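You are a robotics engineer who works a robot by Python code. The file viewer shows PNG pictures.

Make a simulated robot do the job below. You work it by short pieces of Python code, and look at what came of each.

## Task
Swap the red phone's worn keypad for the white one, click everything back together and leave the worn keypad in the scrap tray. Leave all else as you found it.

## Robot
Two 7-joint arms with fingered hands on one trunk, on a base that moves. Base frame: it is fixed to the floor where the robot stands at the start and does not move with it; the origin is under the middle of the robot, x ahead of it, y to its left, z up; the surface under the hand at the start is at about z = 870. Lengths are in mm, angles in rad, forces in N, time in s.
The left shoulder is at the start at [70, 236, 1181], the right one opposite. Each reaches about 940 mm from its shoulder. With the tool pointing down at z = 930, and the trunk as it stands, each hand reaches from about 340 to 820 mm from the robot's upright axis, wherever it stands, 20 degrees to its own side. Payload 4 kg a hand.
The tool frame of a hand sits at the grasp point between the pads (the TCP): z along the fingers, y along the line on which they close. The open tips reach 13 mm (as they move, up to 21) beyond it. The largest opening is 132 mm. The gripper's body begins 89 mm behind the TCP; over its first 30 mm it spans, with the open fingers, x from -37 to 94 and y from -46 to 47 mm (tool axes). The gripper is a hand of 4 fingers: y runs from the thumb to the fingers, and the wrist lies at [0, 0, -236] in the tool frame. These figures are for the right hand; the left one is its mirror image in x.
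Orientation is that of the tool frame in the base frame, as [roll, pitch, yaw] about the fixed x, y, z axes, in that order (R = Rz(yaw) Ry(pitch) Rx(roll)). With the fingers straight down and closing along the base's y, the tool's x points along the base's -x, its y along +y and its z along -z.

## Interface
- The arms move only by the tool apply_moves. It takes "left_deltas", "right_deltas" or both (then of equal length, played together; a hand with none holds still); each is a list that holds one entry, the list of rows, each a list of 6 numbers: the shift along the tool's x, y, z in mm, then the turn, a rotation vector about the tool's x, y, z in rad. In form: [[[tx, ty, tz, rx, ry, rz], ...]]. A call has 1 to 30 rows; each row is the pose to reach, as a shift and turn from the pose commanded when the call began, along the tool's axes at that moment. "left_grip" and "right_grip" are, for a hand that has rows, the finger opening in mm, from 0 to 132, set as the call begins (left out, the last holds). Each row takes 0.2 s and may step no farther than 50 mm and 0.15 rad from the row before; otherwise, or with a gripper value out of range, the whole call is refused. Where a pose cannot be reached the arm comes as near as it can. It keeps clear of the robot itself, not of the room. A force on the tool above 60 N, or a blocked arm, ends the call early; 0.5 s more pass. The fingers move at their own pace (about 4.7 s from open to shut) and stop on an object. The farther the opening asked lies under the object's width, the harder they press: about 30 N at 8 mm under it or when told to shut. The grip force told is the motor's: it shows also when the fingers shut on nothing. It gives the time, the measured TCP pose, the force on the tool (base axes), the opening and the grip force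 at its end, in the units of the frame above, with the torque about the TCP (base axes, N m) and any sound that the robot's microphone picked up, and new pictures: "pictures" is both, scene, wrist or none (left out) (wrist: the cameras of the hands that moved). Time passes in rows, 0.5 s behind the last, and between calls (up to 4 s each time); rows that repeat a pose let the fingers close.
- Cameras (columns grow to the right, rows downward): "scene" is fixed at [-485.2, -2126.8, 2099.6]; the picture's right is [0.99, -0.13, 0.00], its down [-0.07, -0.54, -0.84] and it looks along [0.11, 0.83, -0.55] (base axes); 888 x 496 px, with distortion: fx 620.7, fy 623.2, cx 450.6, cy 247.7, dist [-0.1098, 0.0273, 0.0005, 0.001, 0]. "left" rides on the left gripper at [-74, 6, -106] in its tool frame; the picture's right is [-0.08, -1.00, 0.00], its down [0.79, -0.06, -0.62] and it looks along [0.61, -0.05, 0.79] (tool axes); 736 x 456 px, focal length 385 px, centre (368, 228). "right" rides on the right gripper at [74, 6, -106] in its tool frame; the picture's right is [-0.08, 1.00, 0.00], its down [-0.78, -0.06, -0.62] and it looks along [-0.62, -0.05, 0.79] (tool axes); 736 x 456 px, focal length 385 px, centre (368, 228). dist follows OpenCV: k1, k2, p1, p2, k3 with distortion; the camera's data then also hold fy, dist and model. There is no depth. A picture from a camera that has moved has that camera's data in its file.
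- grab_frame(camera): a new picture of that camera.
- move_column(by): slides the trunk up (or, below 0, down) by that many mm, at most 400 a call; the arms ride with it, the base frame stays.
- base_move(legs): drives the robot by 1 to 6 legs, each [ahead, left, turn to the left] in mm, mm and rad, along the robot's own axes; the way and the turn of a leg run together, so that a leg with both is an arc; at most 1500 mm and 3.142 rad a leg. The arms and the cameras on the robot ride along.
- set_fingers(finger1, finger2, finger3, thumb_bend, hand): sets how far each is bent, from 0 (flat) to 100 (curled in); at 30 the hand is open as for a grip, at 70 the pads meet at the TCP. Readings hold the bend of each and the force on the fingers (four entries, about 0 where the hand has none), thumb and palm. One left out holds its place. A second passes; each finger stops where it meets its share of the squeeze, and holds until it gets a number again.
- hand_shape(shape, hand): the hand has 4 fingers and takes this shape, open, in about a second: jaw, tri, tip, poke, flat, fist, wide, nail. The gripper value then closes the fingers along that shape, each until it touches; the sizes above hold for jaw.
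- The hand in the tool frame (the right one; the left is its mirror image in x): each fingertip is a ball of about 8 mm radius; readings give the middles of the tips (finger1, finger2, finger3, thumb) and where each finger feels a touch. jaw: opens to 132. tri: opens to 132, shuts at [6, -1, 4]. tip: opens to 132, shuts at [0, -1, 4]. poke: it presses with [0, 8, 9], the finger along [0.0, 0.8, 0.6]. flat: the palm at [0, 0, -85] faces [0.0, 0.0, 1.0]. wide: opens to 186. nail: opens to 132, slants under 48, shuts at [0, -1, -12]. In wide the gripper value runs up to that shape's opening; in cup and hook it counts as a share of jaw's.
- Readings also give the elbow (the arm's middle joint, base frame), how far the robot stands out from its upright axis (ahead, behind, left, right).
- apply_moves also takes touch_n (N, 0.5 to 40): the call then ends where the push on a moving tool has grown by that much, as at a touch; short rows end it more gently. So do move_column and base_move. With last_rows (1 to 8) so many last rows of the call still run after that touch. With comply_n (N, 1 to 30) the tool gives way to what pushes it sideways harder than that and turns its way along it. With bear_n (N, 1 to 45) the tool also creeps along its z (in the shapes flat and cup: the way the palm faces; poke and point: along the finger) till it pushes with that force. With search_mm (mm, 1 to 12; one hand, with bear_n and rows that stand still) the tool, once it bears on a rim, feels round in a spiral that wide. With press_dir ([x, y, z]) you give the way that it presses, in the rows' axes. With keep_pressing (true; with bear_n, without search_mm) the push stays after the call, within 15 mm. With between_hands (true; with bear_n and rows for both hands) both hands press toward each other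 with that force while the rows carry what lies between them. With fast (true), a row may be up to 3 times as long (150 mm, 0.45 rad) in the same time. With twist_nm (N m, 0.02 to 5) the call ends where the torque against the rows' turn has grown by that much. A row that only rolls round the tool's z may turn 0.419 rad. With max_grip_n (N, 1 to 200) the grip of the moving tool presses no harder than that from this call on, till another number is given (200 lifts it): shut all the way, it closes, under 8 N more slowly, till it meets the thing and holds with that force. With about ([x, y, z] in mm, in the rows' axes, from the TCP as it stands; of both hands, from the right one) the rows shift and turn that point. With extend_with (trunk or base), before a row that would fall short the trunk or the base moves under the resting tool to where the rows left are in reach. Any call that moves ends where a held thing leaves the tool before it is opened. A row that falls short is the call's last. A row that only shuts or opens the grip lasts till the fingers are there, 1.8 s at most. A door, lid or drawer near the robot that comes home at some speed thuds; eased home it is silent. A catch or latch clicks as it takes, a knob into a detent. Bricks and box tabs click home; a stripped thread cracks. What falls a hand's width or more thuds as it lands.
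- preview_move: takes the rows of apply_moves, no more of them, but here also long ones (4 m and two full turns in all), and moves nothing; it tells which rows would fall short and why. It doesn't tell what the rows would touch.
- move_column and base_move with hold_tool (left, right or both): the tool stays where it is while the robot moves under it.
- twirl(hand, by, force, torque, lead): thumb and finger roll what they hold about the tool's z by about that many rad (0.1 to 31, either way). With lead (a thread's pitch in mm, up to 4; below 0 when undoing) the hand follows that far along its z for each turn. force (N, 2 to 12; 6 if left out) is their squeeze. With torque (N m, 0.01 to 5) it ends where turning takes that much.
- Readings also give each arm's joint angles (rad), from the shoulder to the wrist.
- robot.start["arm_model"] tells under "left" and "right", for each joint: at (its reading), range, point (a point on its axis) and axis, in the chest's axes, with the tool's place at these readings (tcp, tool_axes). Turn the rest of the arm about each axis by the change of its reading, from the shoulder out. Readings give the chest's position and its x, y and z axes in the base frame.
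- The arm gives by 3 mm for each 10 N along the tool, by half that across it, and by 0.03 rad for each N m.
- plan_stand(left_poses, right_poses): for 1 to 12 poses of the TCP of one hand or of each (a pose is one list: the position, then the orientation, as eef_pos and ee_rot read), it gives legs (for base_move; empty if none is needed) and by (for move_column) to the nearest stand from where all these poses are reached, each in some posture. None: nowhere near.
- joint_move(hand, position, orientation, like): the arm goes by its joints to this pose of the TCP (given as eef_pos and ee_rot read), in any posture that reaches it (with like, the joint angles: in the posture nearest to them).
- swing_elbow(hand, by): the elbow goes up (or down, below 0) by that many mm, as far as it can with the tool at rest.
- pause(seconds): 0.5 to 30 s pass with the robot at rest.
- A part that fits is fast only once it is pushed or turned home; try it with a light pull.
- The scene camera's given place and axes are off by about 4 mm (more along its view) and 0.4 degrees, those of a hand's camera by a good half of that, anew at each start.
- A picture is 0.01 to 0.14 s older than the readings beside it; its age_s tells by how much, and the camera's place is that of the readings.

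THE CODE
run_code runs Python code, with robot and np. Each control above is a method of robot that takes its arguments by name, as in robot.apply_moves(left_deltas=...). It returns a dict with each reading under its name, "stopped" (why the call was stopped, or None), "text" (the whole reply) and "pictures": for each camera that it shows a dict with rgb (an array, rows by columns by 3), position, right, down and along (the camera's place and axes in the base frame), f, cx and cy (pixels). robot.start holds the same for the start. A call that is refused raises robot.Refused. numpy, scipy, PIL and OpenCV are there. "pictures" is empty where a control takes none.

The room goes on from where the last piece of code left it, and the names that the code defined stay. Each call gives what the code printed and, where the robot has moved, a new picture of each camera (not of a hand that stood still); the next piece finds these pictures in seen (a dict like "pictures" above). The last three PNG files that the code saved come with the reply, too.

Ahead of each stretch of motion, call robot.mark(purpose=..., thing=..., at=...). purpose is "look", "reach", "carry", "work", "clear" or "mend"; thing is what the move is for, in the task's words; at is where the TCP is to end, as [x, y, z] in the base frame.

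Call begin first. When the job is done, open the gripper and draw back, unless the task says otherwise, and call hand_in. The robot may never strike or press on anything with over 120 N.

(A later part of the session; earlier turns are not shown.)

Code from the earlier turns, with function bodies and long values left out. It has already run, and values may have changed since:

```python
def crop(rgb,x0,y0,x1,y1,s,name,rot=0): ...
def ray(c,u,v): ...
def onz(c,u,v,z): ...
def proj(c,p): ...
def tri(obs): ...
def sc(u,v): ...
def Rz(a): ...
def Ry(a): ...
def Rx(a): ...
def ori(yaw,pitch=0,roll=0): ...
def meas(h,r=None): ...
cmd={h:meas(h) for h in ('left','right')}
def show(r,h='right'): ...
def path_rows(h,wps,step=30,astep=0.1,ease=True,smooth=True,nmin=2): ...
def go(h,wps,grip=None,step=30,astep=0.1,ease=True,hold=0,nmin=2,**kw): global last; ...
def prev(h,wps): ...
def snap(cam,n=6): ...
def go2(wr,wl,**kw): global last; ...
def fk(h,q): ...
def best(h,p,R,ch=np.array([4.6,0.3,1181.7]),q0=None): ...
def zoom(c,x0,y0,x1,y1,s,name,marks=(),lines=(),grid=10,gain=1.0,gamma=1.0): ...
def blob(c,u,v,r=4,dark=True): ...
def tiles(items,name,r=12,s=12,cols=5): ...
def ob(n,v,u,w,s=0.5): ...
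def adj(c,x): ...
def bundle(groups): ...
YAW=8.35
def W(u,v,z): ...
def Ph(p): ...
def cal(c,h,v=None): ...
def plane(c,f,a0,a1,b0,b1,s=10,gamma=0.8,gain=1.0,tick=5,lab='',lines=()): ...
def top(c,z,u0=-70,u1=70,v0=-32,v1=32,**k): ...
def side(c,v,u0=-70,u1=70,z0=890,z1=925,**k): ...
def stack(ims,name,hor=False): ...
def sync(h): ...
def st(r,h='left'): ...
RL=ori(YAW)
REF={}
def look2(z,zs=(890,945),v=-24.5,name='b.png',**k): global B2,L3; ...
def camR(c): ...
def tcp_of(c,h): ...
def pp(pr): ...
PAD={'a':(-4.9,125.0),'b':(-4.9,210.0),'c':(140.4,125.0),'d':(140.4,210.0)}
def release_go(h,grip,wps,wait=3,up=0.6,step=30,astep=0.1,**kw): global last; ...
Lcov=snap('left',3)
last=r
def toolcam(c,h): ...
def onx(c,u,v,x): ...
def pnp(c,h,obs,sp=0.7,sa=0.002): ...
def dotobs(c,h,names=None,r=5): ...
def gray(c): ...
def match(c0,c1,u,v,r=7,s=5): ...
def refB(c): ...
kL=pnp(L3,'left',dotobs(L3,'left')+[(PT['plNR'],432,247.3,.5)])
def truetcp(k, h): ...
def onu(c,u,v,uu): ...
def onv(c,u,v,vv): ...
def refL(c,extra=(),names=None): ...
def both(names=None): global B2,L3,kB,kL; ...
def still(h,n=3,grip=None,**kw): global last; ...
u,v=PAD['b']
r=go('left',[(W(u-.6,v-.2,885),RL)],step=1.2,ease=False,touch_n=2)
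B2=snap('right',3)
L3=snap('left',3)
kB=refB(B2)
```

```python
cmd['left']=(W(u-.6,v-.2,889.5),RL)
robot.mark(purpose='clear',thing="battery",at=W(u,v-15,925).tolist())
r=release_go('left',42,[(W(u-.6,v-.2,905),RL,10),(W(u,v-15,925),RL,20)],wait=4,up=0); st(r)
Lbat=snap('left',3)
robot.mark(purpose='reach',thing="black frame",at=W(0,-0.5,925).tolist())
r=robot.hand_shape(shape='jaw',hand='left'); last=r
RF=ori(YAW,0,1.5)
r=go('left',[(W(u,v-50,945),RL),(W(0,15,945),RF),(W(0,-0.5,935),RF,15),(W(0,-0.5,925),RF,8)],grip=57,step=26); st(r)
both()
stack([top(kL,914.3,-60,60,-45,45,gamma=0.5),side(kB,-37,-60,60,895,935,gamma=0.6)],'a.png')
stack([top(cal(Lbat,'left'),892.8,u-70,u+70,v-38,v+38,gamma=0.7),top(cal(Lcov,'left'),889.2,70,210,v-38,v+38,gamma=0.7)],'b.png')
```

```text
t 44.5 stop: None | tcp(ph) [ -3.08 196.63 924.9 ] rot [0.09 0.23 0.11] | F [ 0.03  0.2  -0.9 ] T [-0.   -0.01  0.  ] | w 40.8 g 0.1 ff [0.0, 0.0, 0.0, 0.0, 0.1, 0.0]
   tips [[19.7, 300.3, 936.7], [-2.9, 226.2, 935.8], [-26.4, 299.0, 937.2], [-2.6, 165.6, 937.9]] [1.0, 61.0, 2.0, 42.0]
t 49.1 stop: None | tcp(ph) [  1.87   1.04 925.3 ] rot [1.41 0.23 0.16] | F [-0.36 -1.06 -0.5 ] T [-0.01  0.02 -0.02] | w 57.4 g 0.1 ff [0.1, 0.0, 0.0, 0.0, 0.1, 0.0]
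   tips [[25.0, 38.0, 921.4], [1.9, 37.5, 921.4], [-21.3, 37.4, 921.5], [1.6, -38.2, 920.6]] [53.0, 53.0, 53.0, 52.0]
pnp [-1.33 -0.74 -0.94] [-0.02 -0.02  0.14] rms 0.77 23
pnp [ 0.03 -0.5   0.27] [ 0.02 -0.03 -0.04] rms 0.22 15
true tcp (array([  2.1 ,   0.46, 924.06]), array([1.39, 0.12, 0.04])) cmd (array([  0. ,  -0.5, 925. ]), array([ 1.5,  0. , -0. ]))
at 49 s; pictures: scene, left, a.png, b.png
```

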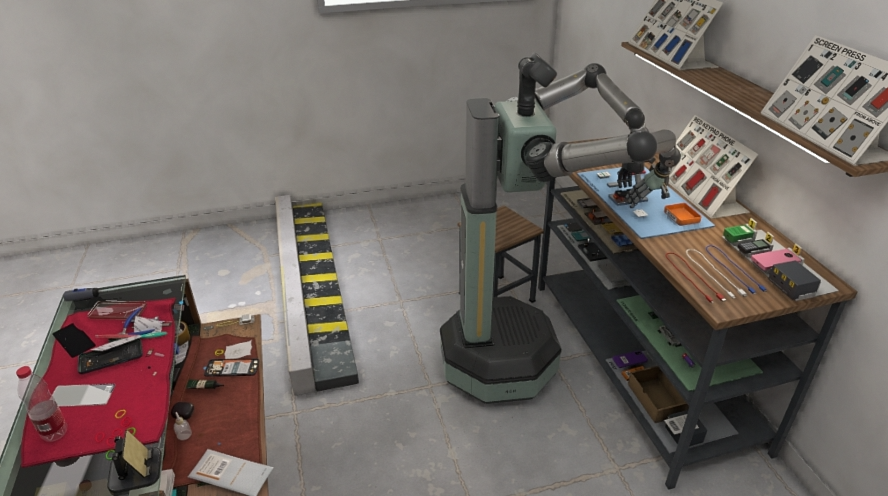

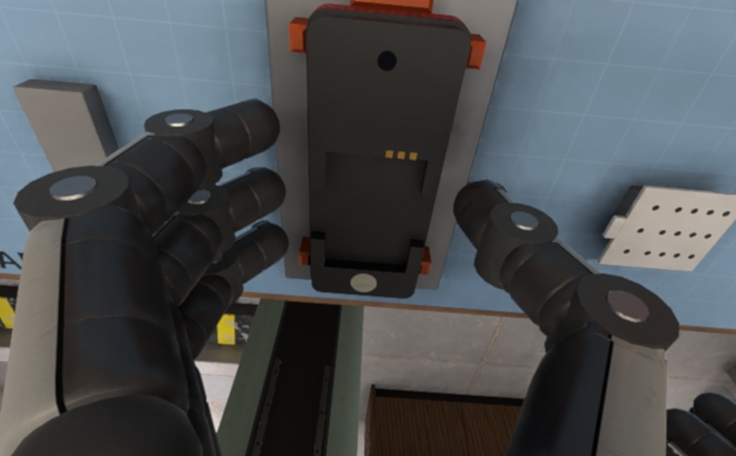

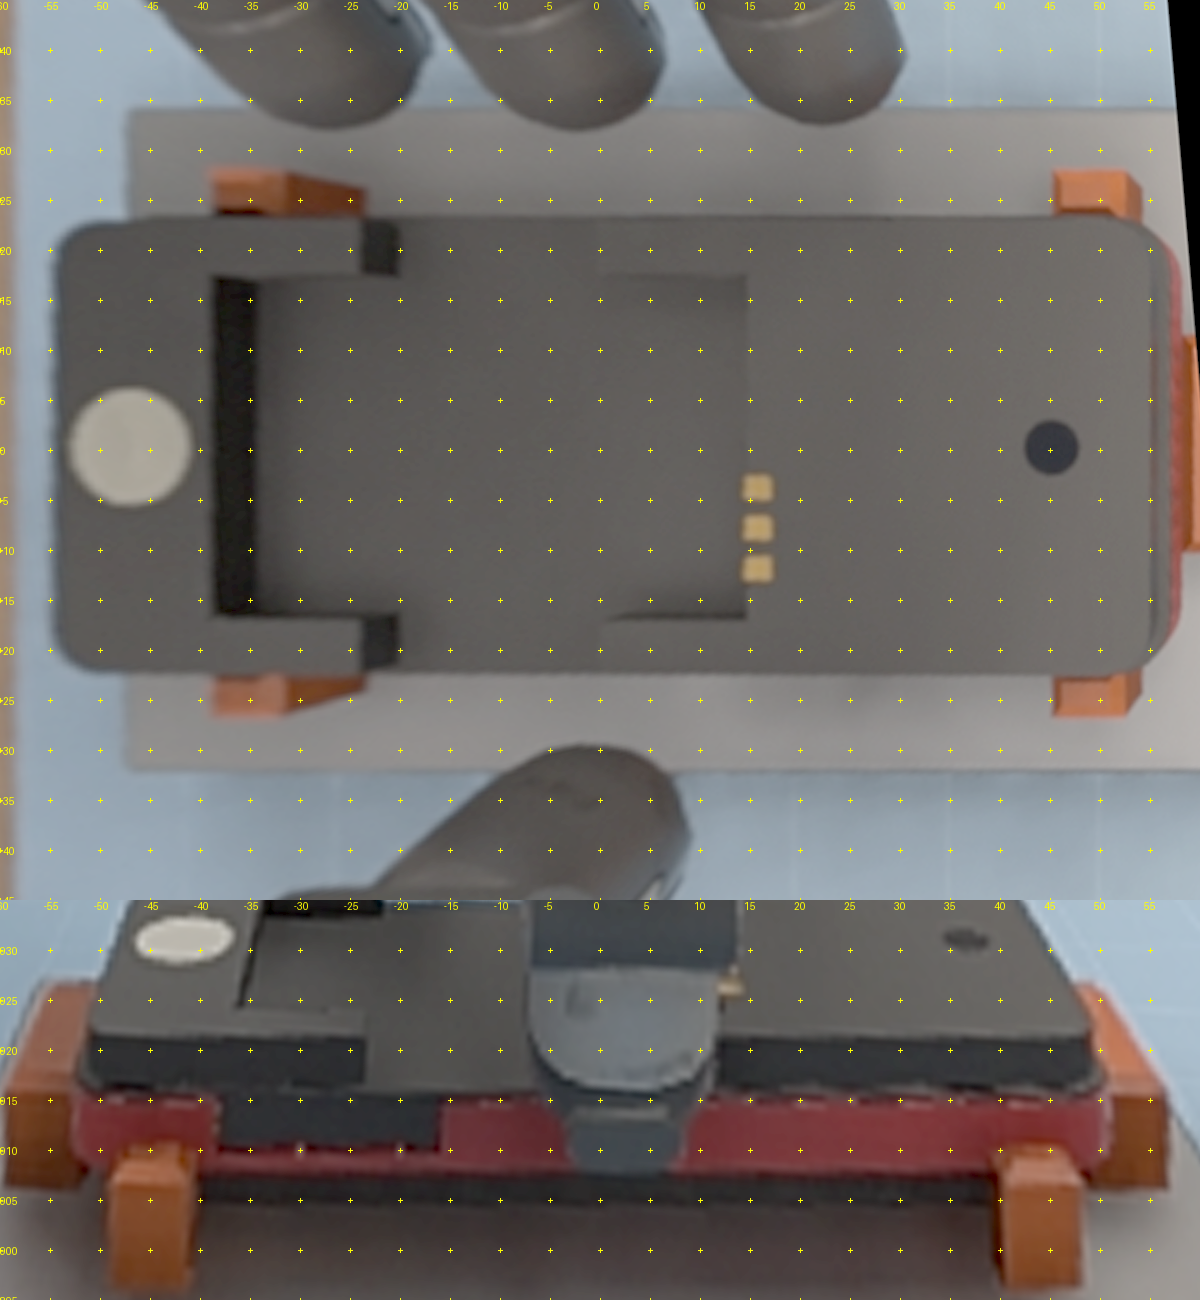

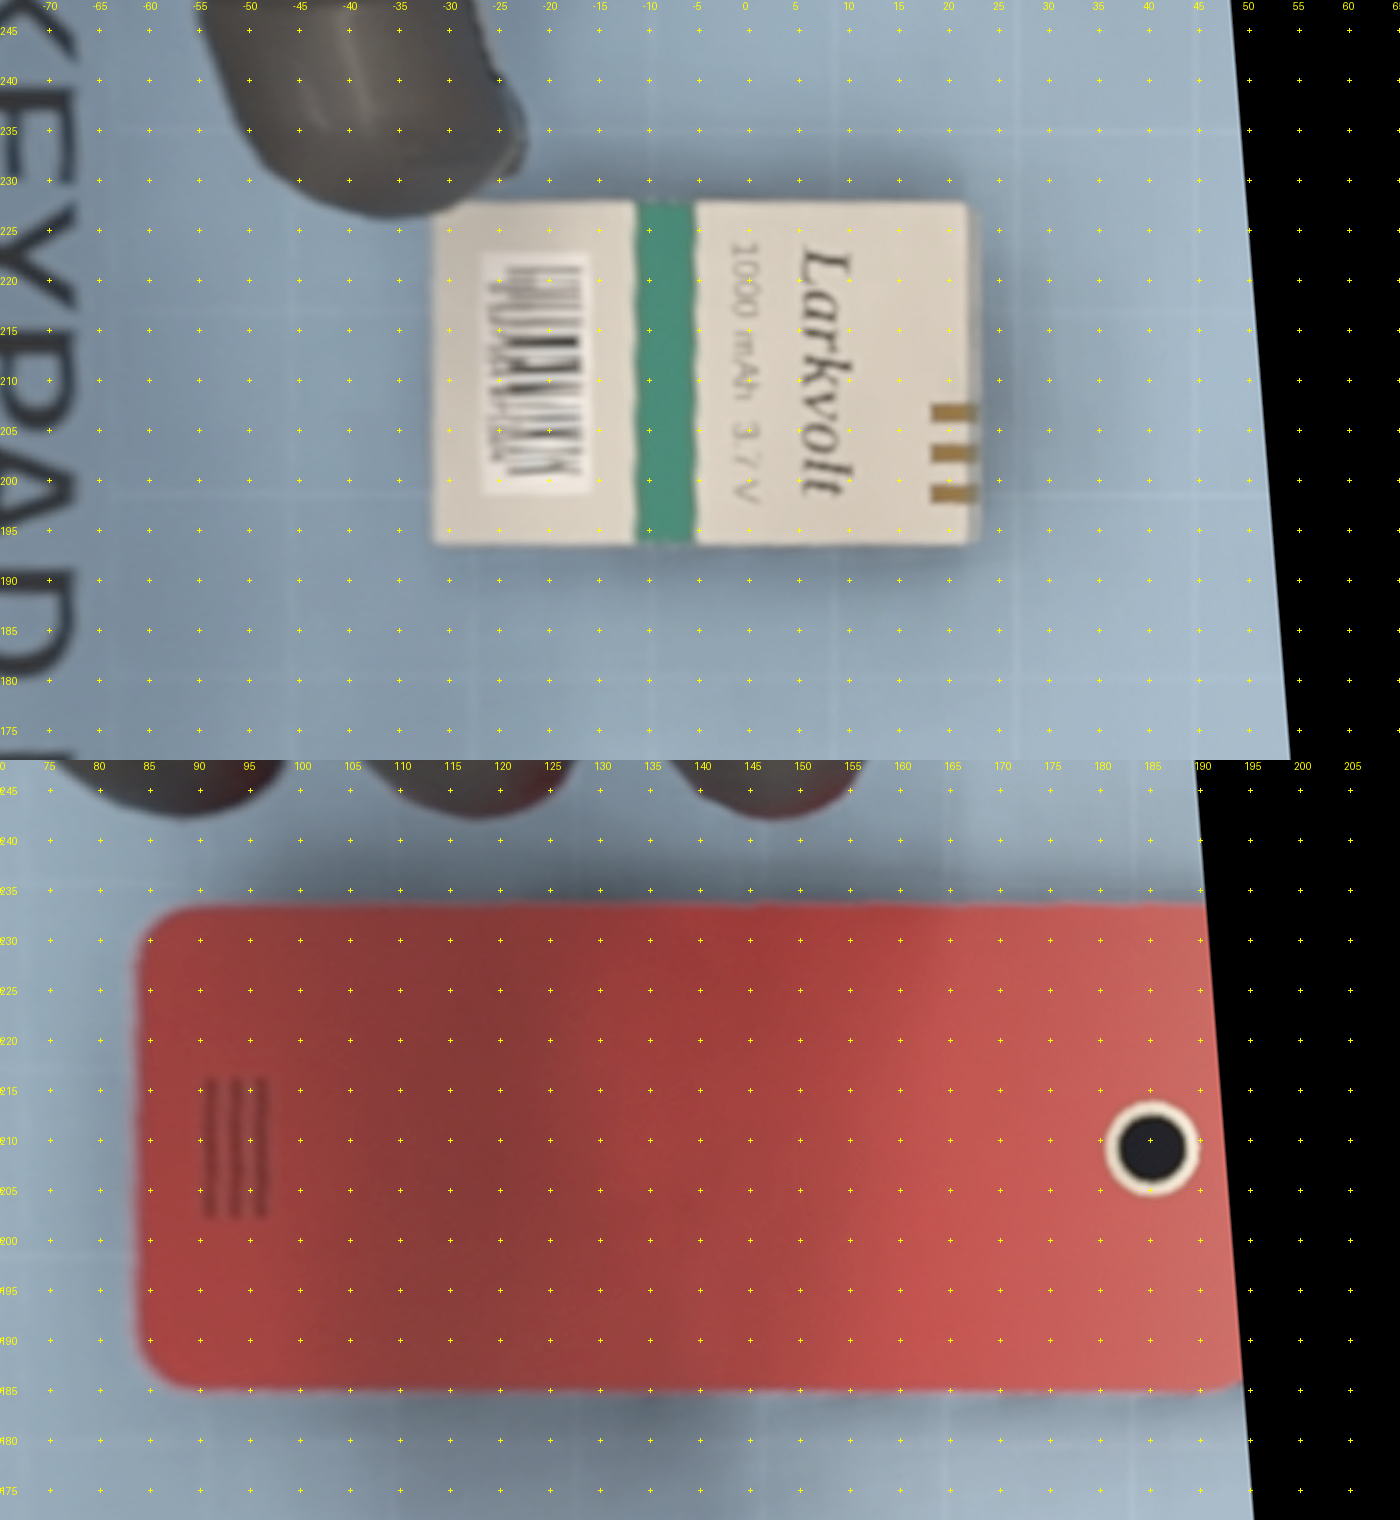

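```python
robot.mark(purpose='reach',thing="black frame",at=W(-0.8,-1.3,917).tolist())
r=go('left',[(W(-0.8,-1.3,917),RF)],step=4)
r=still('left',4,grip=34,max_grip_n=18); st(r)
both()
stack([top(kL,914.3,-60,60,-45,45,gamma=0.5),side(kB,-22.7,-60,60,895,935,gamma=0.6)],'a.png')
```

```text
t 51.6 stop: None | tcp(ph) [ -0.46   0.98 918.8 ] rot [1.41 0.29 0.16] | F [ 1.3 -1.5  2.1] T [ 0.02  0.02 -0.02] | w 40.8 g 18.1 ff [4.7, 5.2, 5.5, 0.0, 16.4, 0.1]
   tips [[23.0, 28.4, 914.1], [-0.5, 28.9, 914.5], [-24.1, 28.1, 915.0], [-0.5, -29.1, 915.0]] [58.0, 58.0, 58.0, 57.0]
   + left_mean force [0.26, -0.54, 0.57]
   + left_touch [[-22.3, 21.4, 5.7], [0.5, 22.5, 5.8], [24.6, 21.7, 7.5], [-0.1, -24.3, 5.4]]
   + right_mean force [0.09, -0.27, -0.24]
pnp [-1.23 -0.78 -0.95] [-0.04 -0.03  0.12] rms 0.91 23
pnp [ 0.25  0.27 -0.66] [-0.02  0.04  0.02] rms 0.19 14
true tcp (array([  0.19,  -0.36, 916.81]), array([ 1.31,  0.23, -0.08])) cmd (array([ -0.8,  -1.3, 917. ]), array([ 1.5,  0. , -0. ]))
at 52 s; pictures: scene, left, a.png
```

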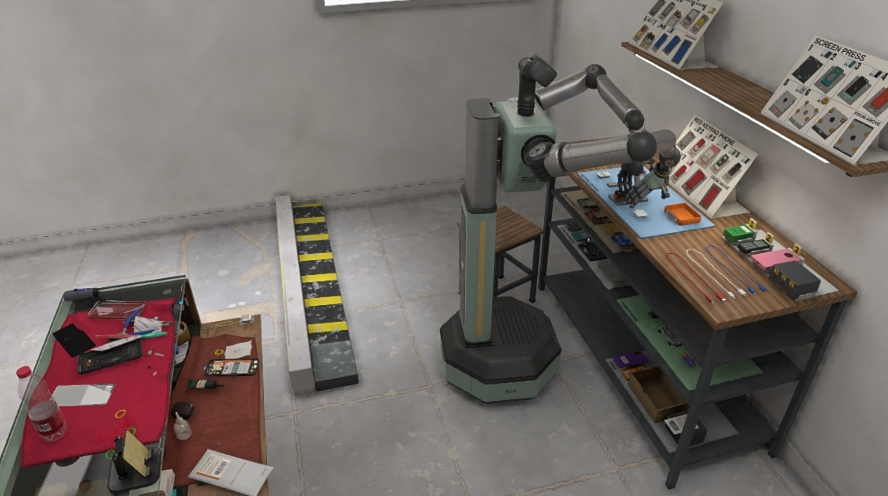

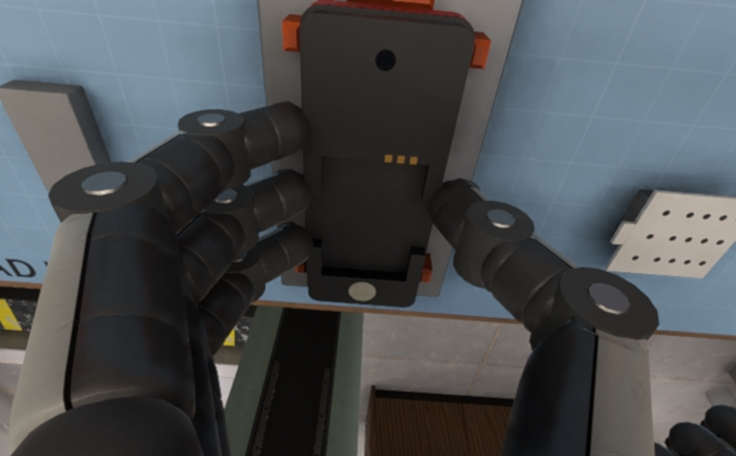

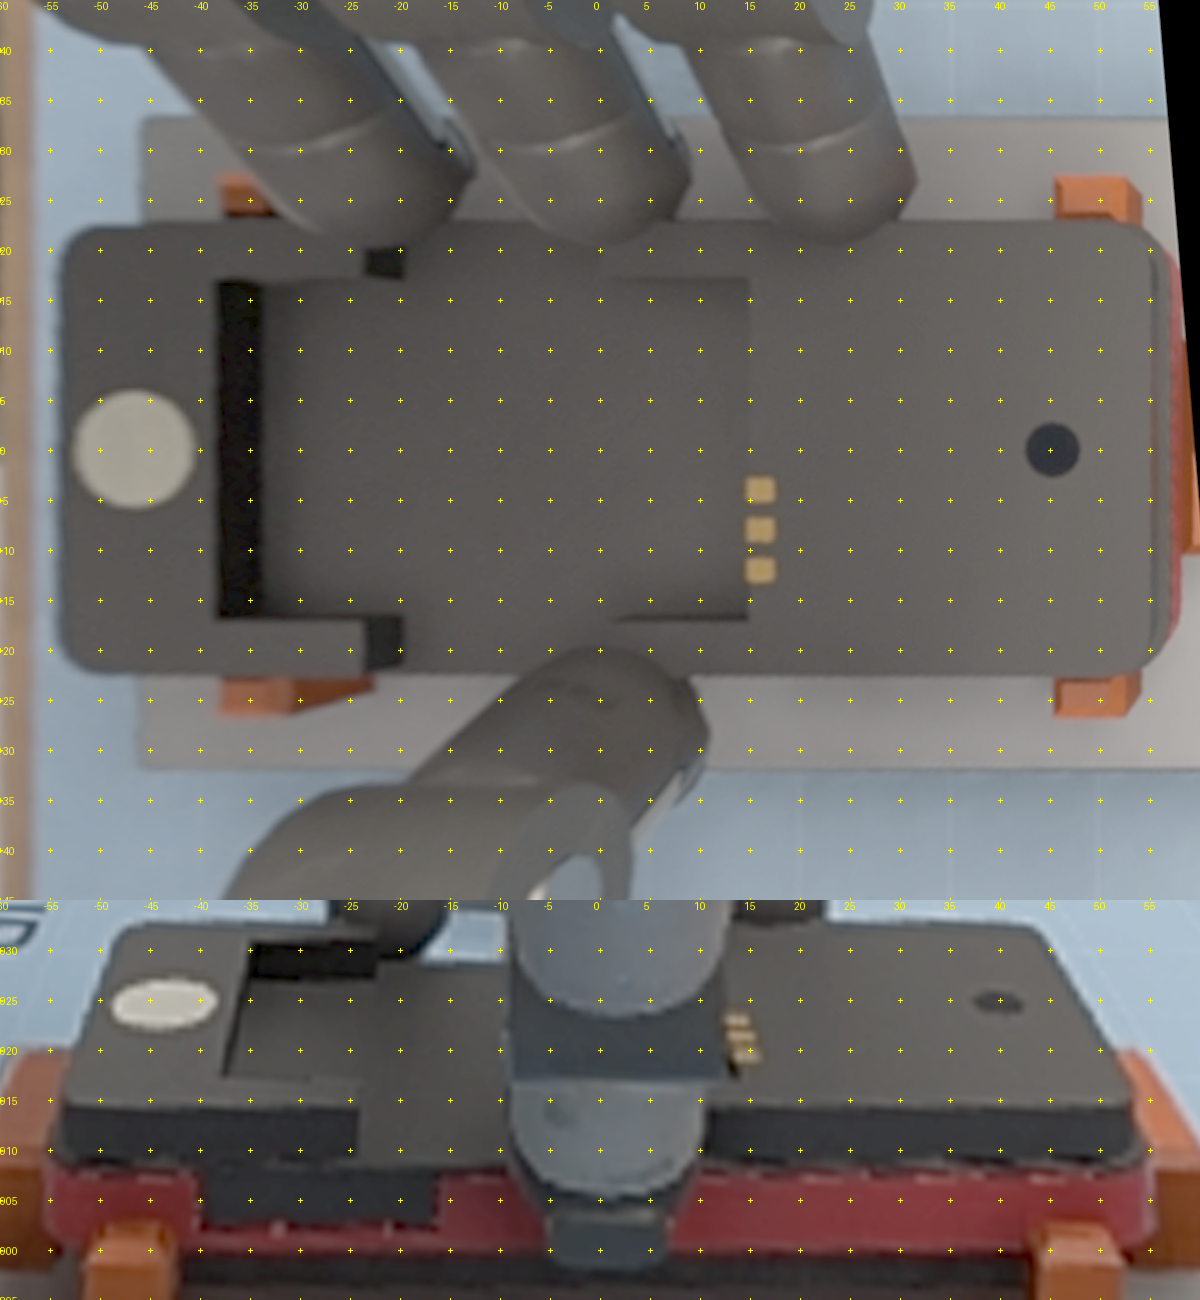

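```python
REF['frame']=dict(L=kL,B=kB,r=last,pose=truetcp(kL,'left'),cmd=cmd['left'])
robot.mark(purpose='work',thing="black frame",at=W(-0.8,-1.3,932).tolist())
r=go('left',[(W(-0.8,-1.3,932),RF)],step=2,ease=False,touch_n=25); st(r)
both()
stack([top(kL,929,-60,60,-45,45,gamma=0.5),side(kB,-22.7,-60,60,895,945,gamma=0.6)],'a.png')
```

```text
t 53.4 stop: stopped in row 8 (left hand): the held thing left the tool; the commanded pose is now the measured one | tcp(ph) [  0.44   0.95 931.9 ] rot [1.41 0.23 0.16] | F [ 0.28 -0.14  0.6 ] T [ 0.01 -0.01  0.  ] | w 33.4 g 0.1 ff [0.0, 0.1, 0.0, 0.0, 0.1, 0.0]
   tips [[24.3, 26.4, 928.0], [0.2, 25.6, 927.7], [-22.0, 25.9, 927.1], [0.7, -24.9, 928.8]] [60.0, 60.0, 60.0, 60.0]
   + stopped in row 8 (left hand) the held thing left the tool; the commanded pose is now the measured one
pnp [-1.36 -0.76 -0.84] [-0.03 -0.02  0.14] rms 0.67 23
pnp [ 0.05  0.46 -0.46] [-0.03  0.03  0.04] rms 0.2 15
true tcp (array([  1.15,  -0.53, 929.24]), array([ 1.42,  0.28, -0.04])) cmd (array([  0.44,   0.95, 931.9 ]), array([1.41, 0.23, 0.16]))
at 53 s; pictures: scene, left, a.png
```

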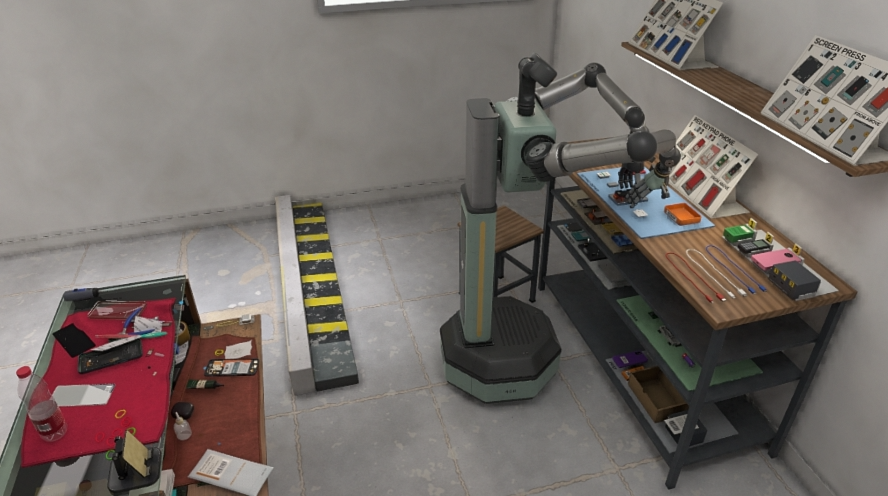

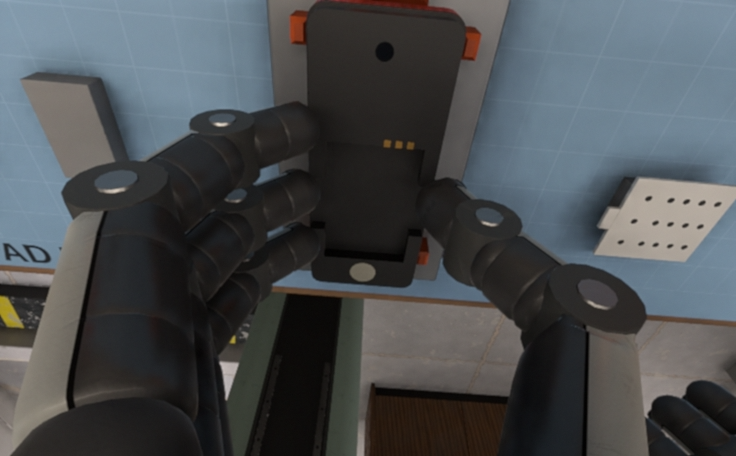

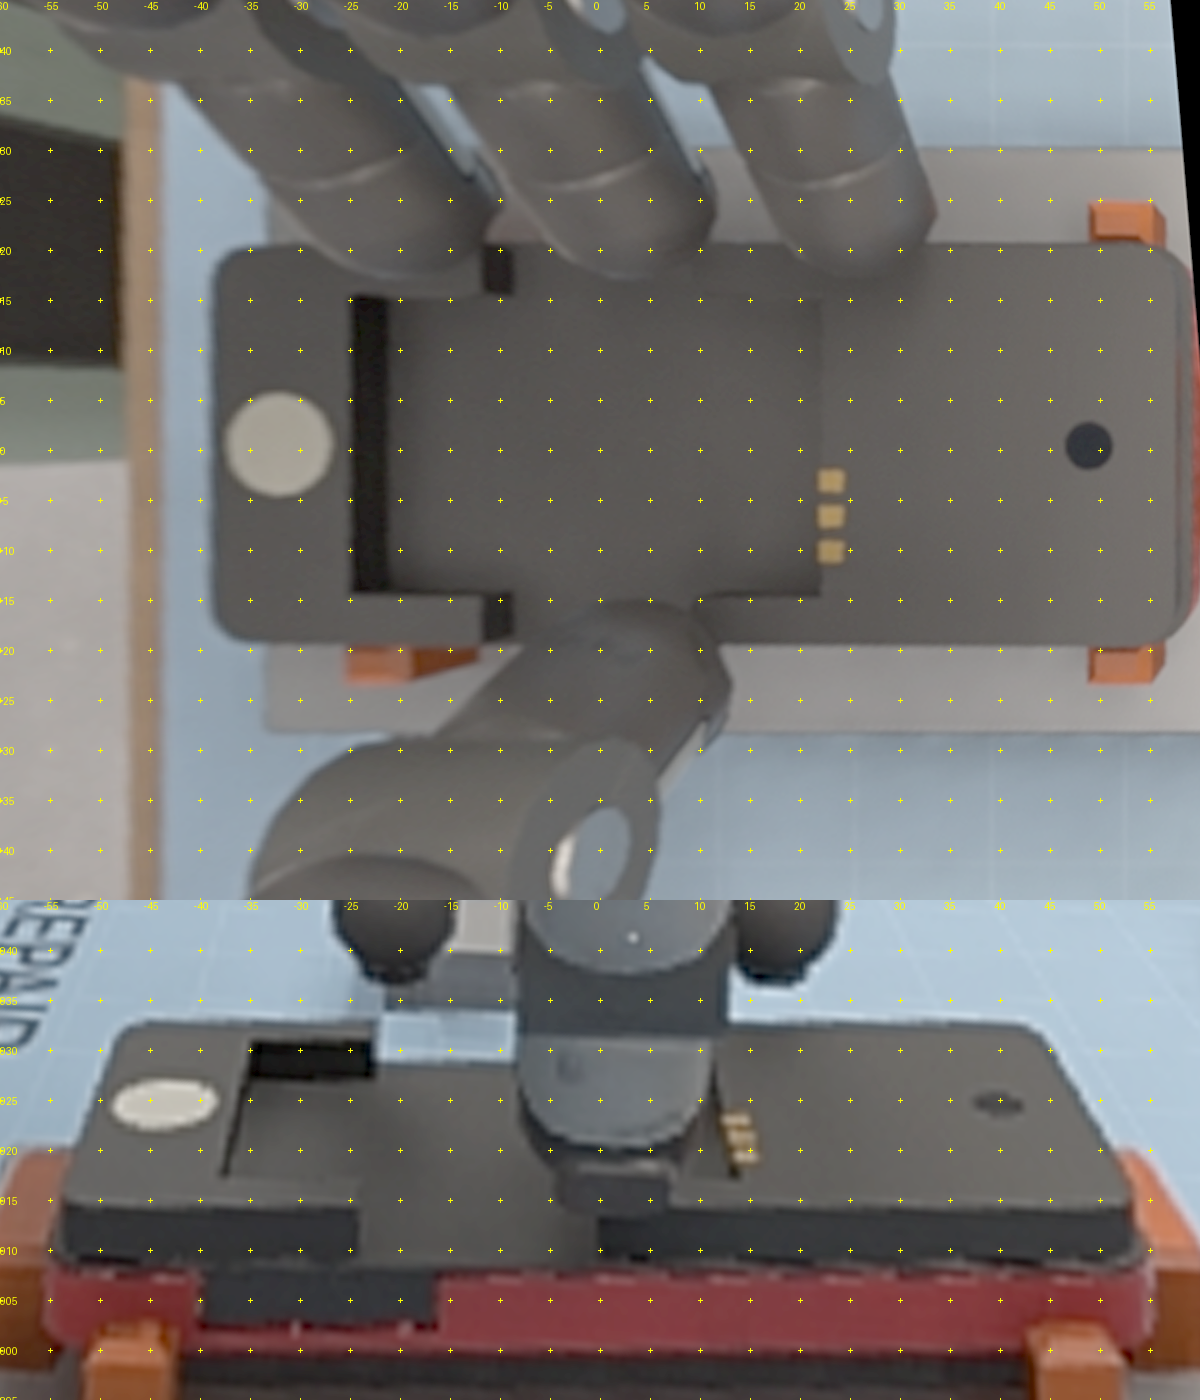

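```python
cmd['left']=(W(-0.4,-1.3,930.1),RF)
robot.mark(purpose='mend',thing="black frame",at=W(3.5,-1.3,914.5).tolist())
r=release_go('left',55,[(W(3.5,-1.3,924),RF,5),(W(3.5,-1.3,914.5),RF,4)],wait=2,up=0); st(r)
both()
stack([top(kL,914.3,-60,60,-45,45,gamma=0.5),side(kB,-36,-60,60,895,935,gamma=0.6)],'a.png')
t=Ph(truetcp(kL,'left')[0])
zoom(L3,220,90,520,280,5,'b.png',gamma=0.5)
```

```text
t 55.8 stop: None | tcp(ph) [  3.07   0.26 914.4 ] rot [1.41 0.29 0.16] | F [-0.54 -0.22 -0.3 ] T [-0.02  0.01  0.  ] | w 54.6 g 0.1 ff [0.0, 0.0, 0.0, 0.1, 0.0, 0.1]
   tips [[26.0, 35.1, 910.7], [3.1, 35.3, 910.6], [-20.5, 35.7, 910.0], [4.0, -36.8, 909.8]] [53.0, 53.0, 54.0, 53.0]
pnp [-1.24 -0.84 -0.95] [-0.05 -0.04  0.11] rms 0.86 23
pnp [ 0.85  0.94 -0.15] [-0.05  0.03  0.06] rms 0.22 14
true tcp (array([  3.94,  -0.34, 913.78]), array([1.39, 0.29, 0.  ])) cmd (array([  3.5,  -1.3, 914.5]), array([ 1.5,  0. , -0. ]))
at 56 s; pictures: scene, left, a.png, b.png
```

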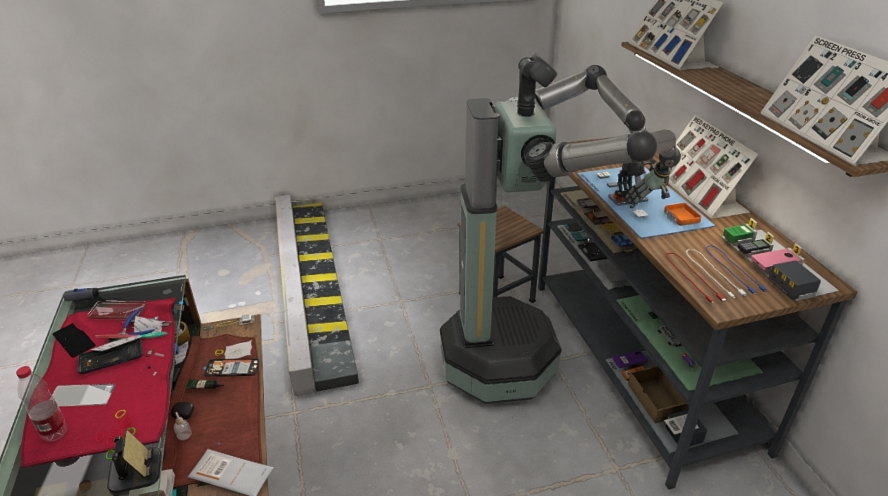

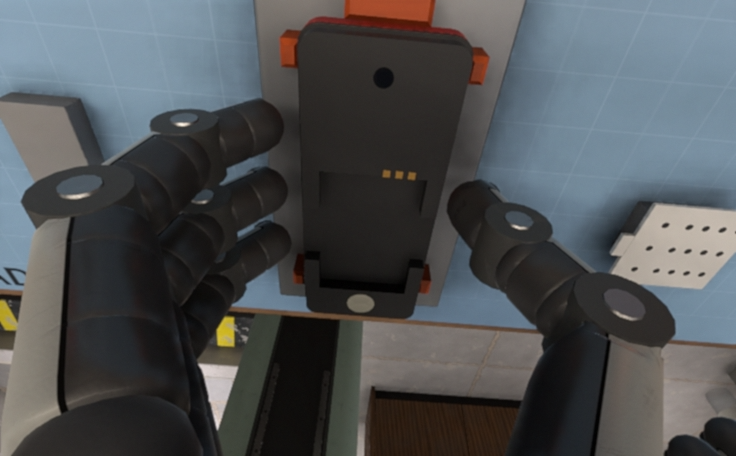

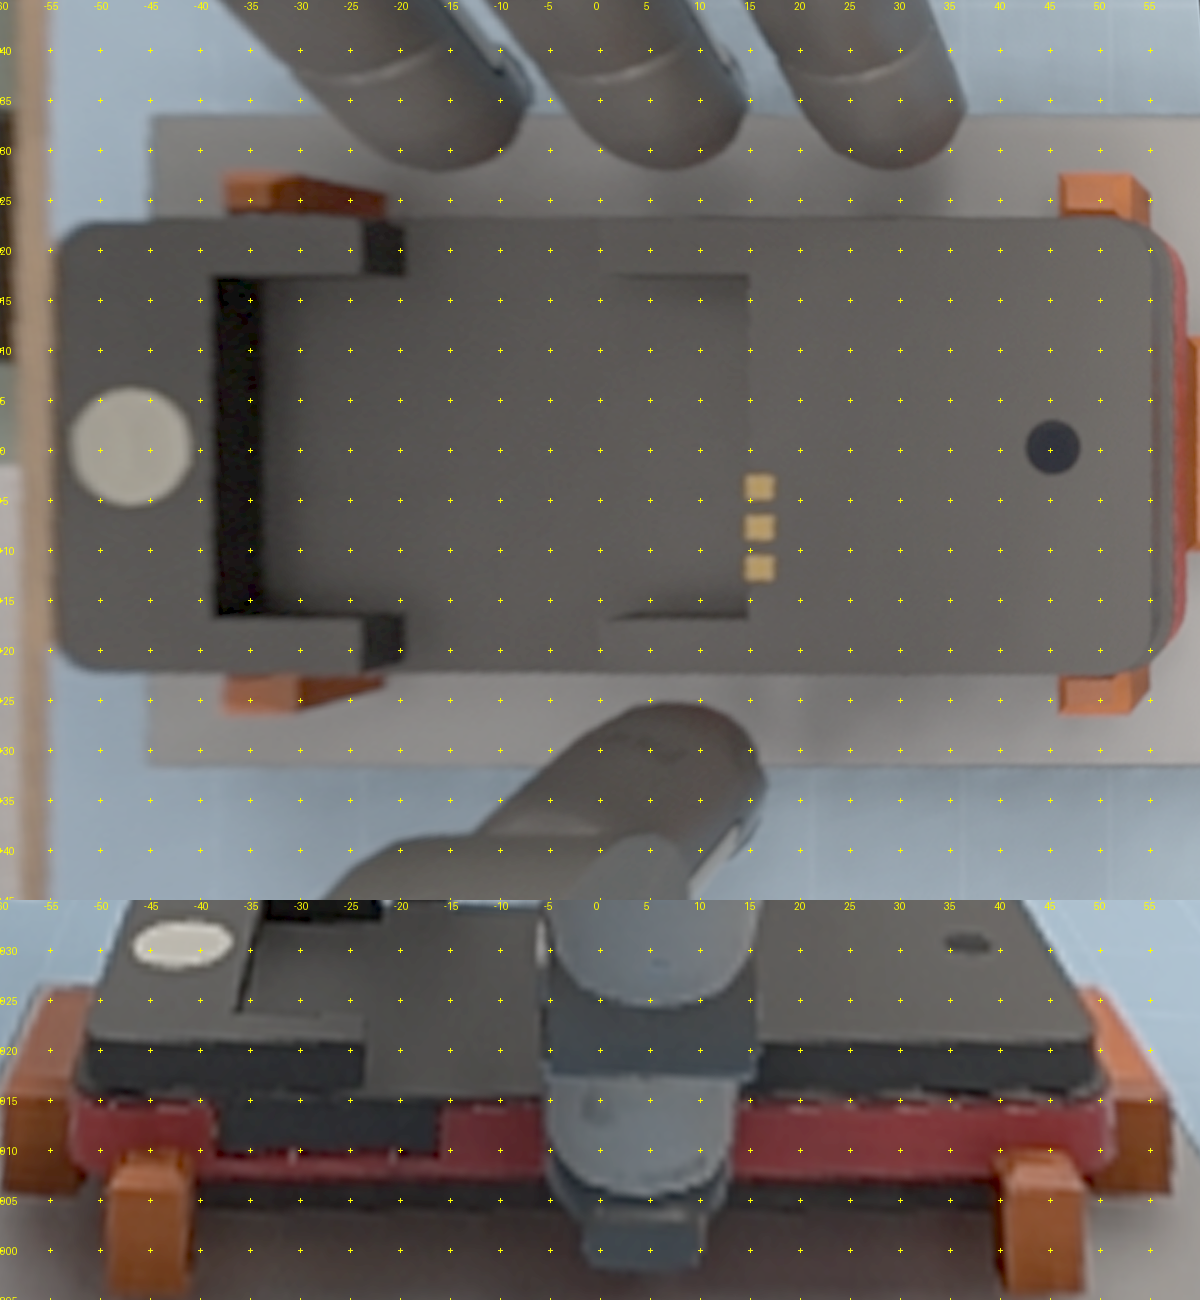

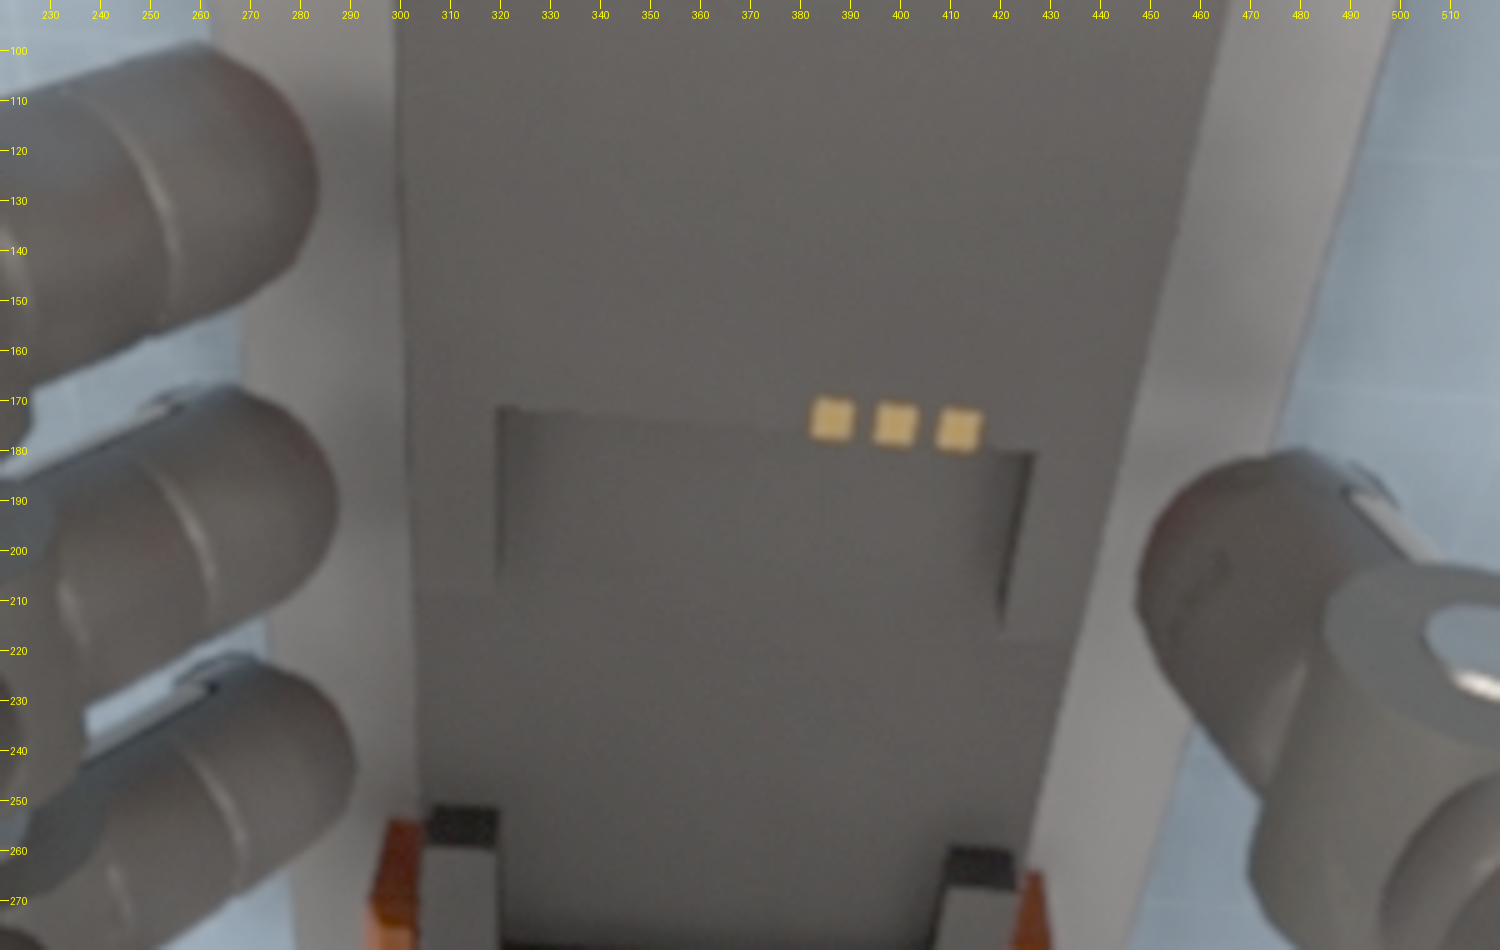

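```python
r=still('left',4,grip=30,max_grip_n=28); st(r)
both()
REF['frame']=dict(L=kL,B=kB,r=last,pose=truetcp(kL,'left'),cmd=cmd['left'])
robot.mark(purpose='work',thing="black frame",at=W(3.5,-1.3,929).tolist())
r=go('left',[(W(3.5,-1.3,929),RF)],step=2,ease=False,touch_n=25); st(r)
both()
stack([top(kL,928,-60,60,-45,45,gamma=0.5),side(kB,-22.7,-60,60,895,945,gamma=0.6)],'a.png')
```

```text
t 57.3 stop: None | tcp(ph) [  3.35  -1.3  916.1 ] rot [1.64 0.46 0.1 ] | F [-0.13 -0.89  4.3 ] T [ 0.13  0.13 -0.02] | w 41.4 g 27.9 ff [8.0, 8.7, 8.0, 0.0, 26.1, 0.0]
   tips [[26.0, 27.4, 911.4], [2.7, 26.8, 911.7], [-19.9, 25.7, 913.3], [3.8, -29.7, 912.4]] [58.0, 58.0, 59.0, 57.0]
   + left_mean force [-0.03, -0.98, 1.91]
   + left_touch [[-22.9, 23.1, 6.0], [-0.3, 22.8, 5.8], [22.7, 23.9, 9.1], [0.2, -23.9, 4.5]]
   + right_mean force [-0.02, 0.24, -0.07]
pnp [-1.2  -1.04 -0.7 ] [-0.08 -0.03  0.14] rms 0.8 23
pnp [-0.28 -0.13 -0.14] [ 0.03 -0.01  0.02] rms 0.2 14
true tcp (array([  4.11,  -1.06, 915.29]), array([ 1.62,  0.41, -0.02])) cmd (array([  3.5,  -1.3, 914.5]), array([ 1.5,  0. , -0. ]))
t 59.6 stop: stopped in row 8 (left hand): the held thing left the tool; the commanded pose is now the measured one | tcp(ph) [  5.19   0.96 929.6 ] rot [1.47 0.29 0.16] | F [ 0.13 -0.52 -0.9 ] T [ 0.01 -0.02 -0.01] | w 28.8 g 0.0 ff [0.0, 0.1, 0.0, 0.0, 0.0, 0.0]
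   tips [[28.5, 24.0, 924.6], [5.1, 24.5, 923.9], [-17.7, 24.0, 925.6], [5.3, -23.5, 924.8]] [61.0, 61.0, 61.0, 61.0]
   + stopped in row 8 (left hand) the held thing left the tool; the commanded pose is now the measured one
pnp [-1.27 -0.84 -0.72] [-0.05 -0.02  0.14] rms 0.82 23
pnp [-0.36 -0.16  0.45] [ 0.03 -0.08  0.04] rms 0.17 15
true tcp (array([  5.57,  -0.32, 929.13]), array([1.55, 0.27, 0.06])) cmd (array([  5.19,   0.96, 929.6 ]), array([1.47, 0.29, 0.16]))
at 60 s; pictures: scene, left, a.png
```

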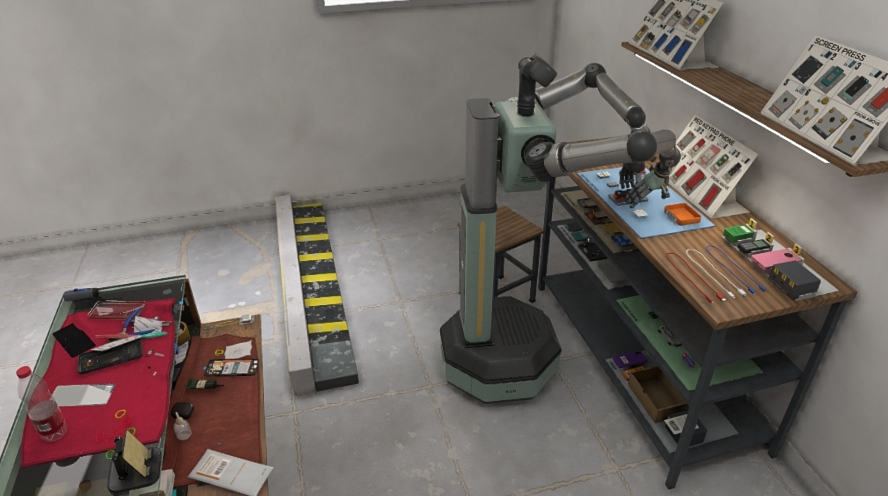

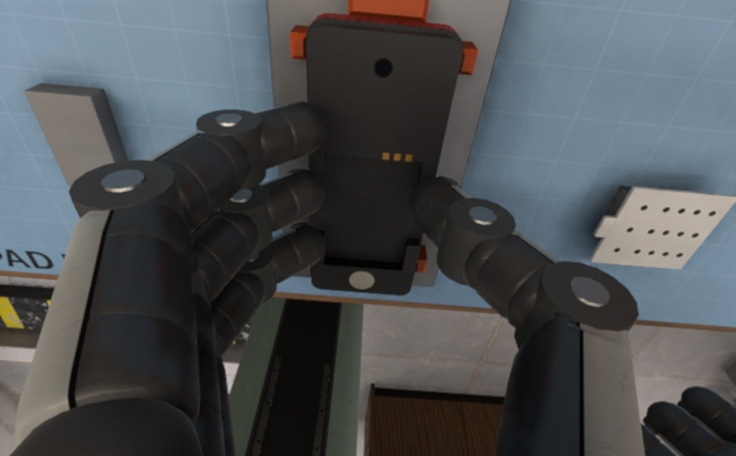

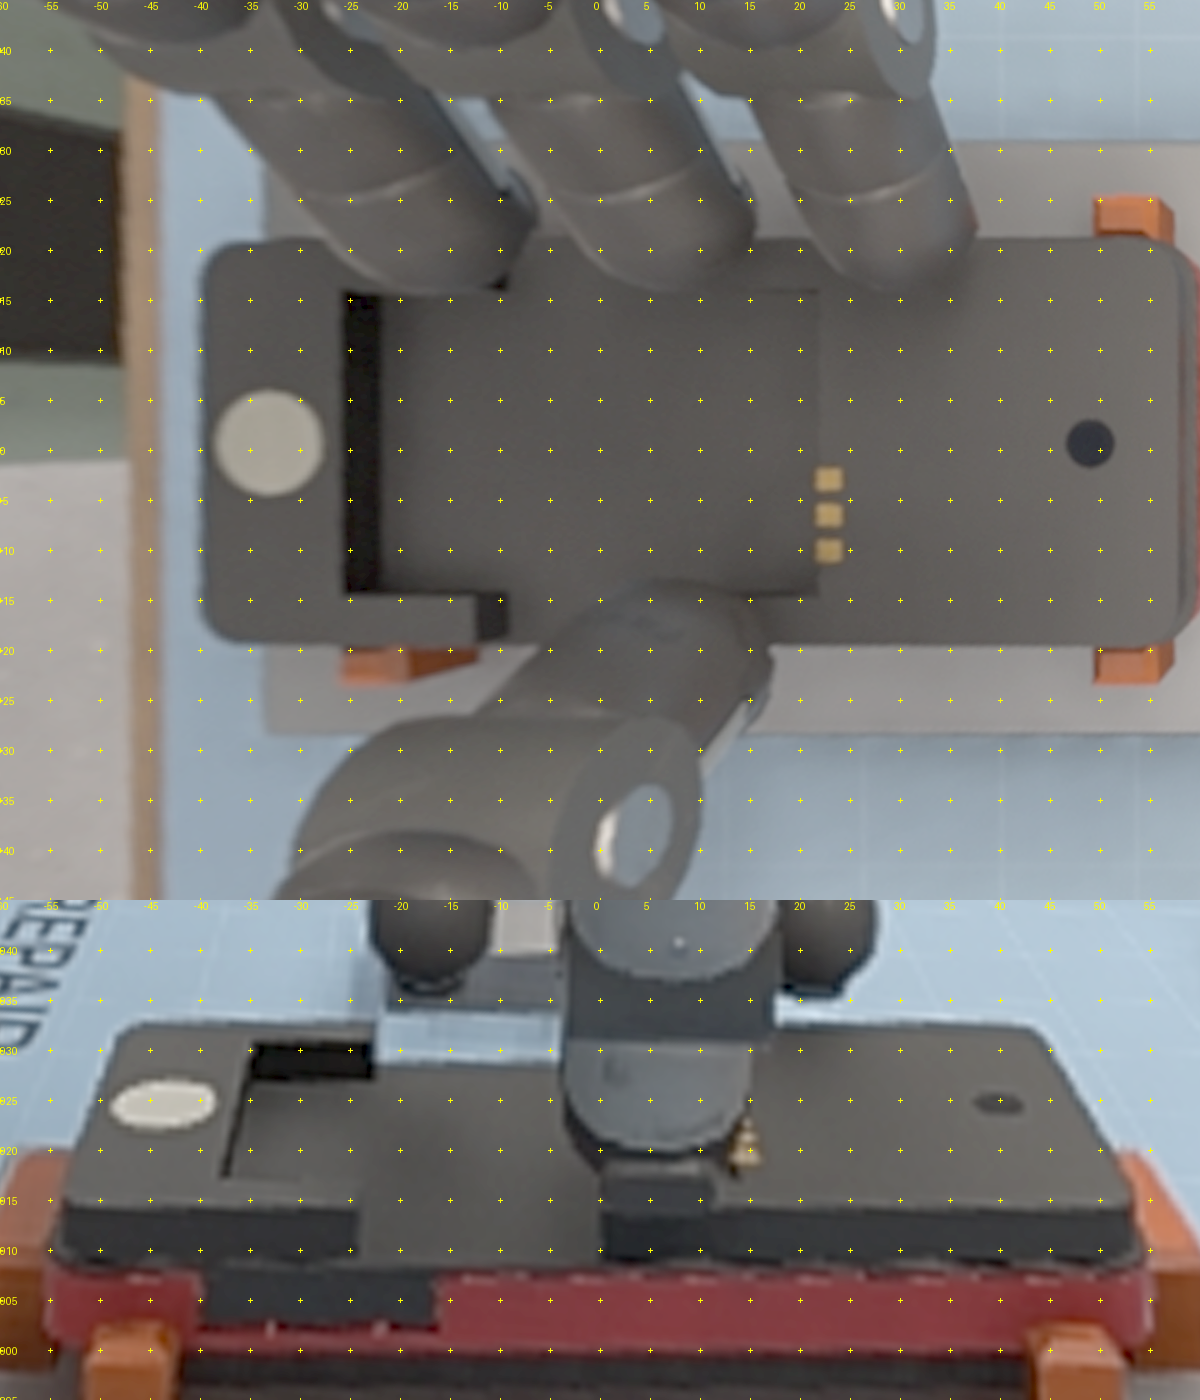

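```python
cmd['left']=(W(4.8,-1.2,929.9),RF)
robot.mark(purpose='mend',thing="black frame",at=W(-29,-1.2,909.7).tolist())
r=robot.hand_shape(shape='tip',hand='left'); last=r; st(r)
r=go('left',[(W(-27,-1.2,922),RF),(W(-29,-1.2,909.7),RF,3)],grip=55,step=6,nmin=13); st(r)
both()
stack([top(kL,906,-70,50,-45,45,gamma=0.5),side(kB,-36,-70,50,885,925,gamma=0.6)],'a.png')
zoom(REF['bat']['B'],385,220,460,260,18,'b.png',gamma=0.6,gain=3)
```

```text
t 60.5 stop: None | tcp(ph) [  4.88   0.9  929.6 ] rot [1.47 0.29 0.16] | F [-0.33 -0.15  0.2 ] T [ 0.    0.01 -0.03] | w 130.2 g 0.0 ff [0.1, 0.0, 0.0, 0.0, 0.0, 0.1]
   tips [[27.2, 96.9, 939.3], [4.3, 74.0, 926.6], [-18.1, 100.2, 942.2], [5.9, -72.5, 923.4]] [8.0, 31.0, 3.0, 33.0]
t 63.3 stop: None | tcp(ph) [-28.65  -0.34 910.9 ] rot [1.47 0.23 0.16] | F [-0.21  0.64 -0.1 ] T [0.03 0.04 0.01] | w 55.2 g 0.1 ff [0.0, 0.1, 0.1, 0.0, 0.0, 0.0]
   tips [[-6.0, 100.0, 924.6], [-28.6, 36.2, 905.7], [-51.2, 101.7, 926.0], [-28.0, -38.6, 906.4]] [2.0, 53.0, 1.0, 53.0]
pnp [-1.06 -0.97 -0.85] [-0.1  -0.07  0.07] rms 1.56 25
pnp [-0.54 -0.03  0.14] [-0.01 -0.04 -0.01] rms 0.28 6
true tcp (array([-28.7 ,  -0.69, 908.81]), array([ 1.42,  0.22, -0.02])) cmd (array([-29. ,  -1.2, 909.7]), array([ 1.5,  0. , -0. ]))
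at 63 s; pictures: scene, left, a.png, b.png
```

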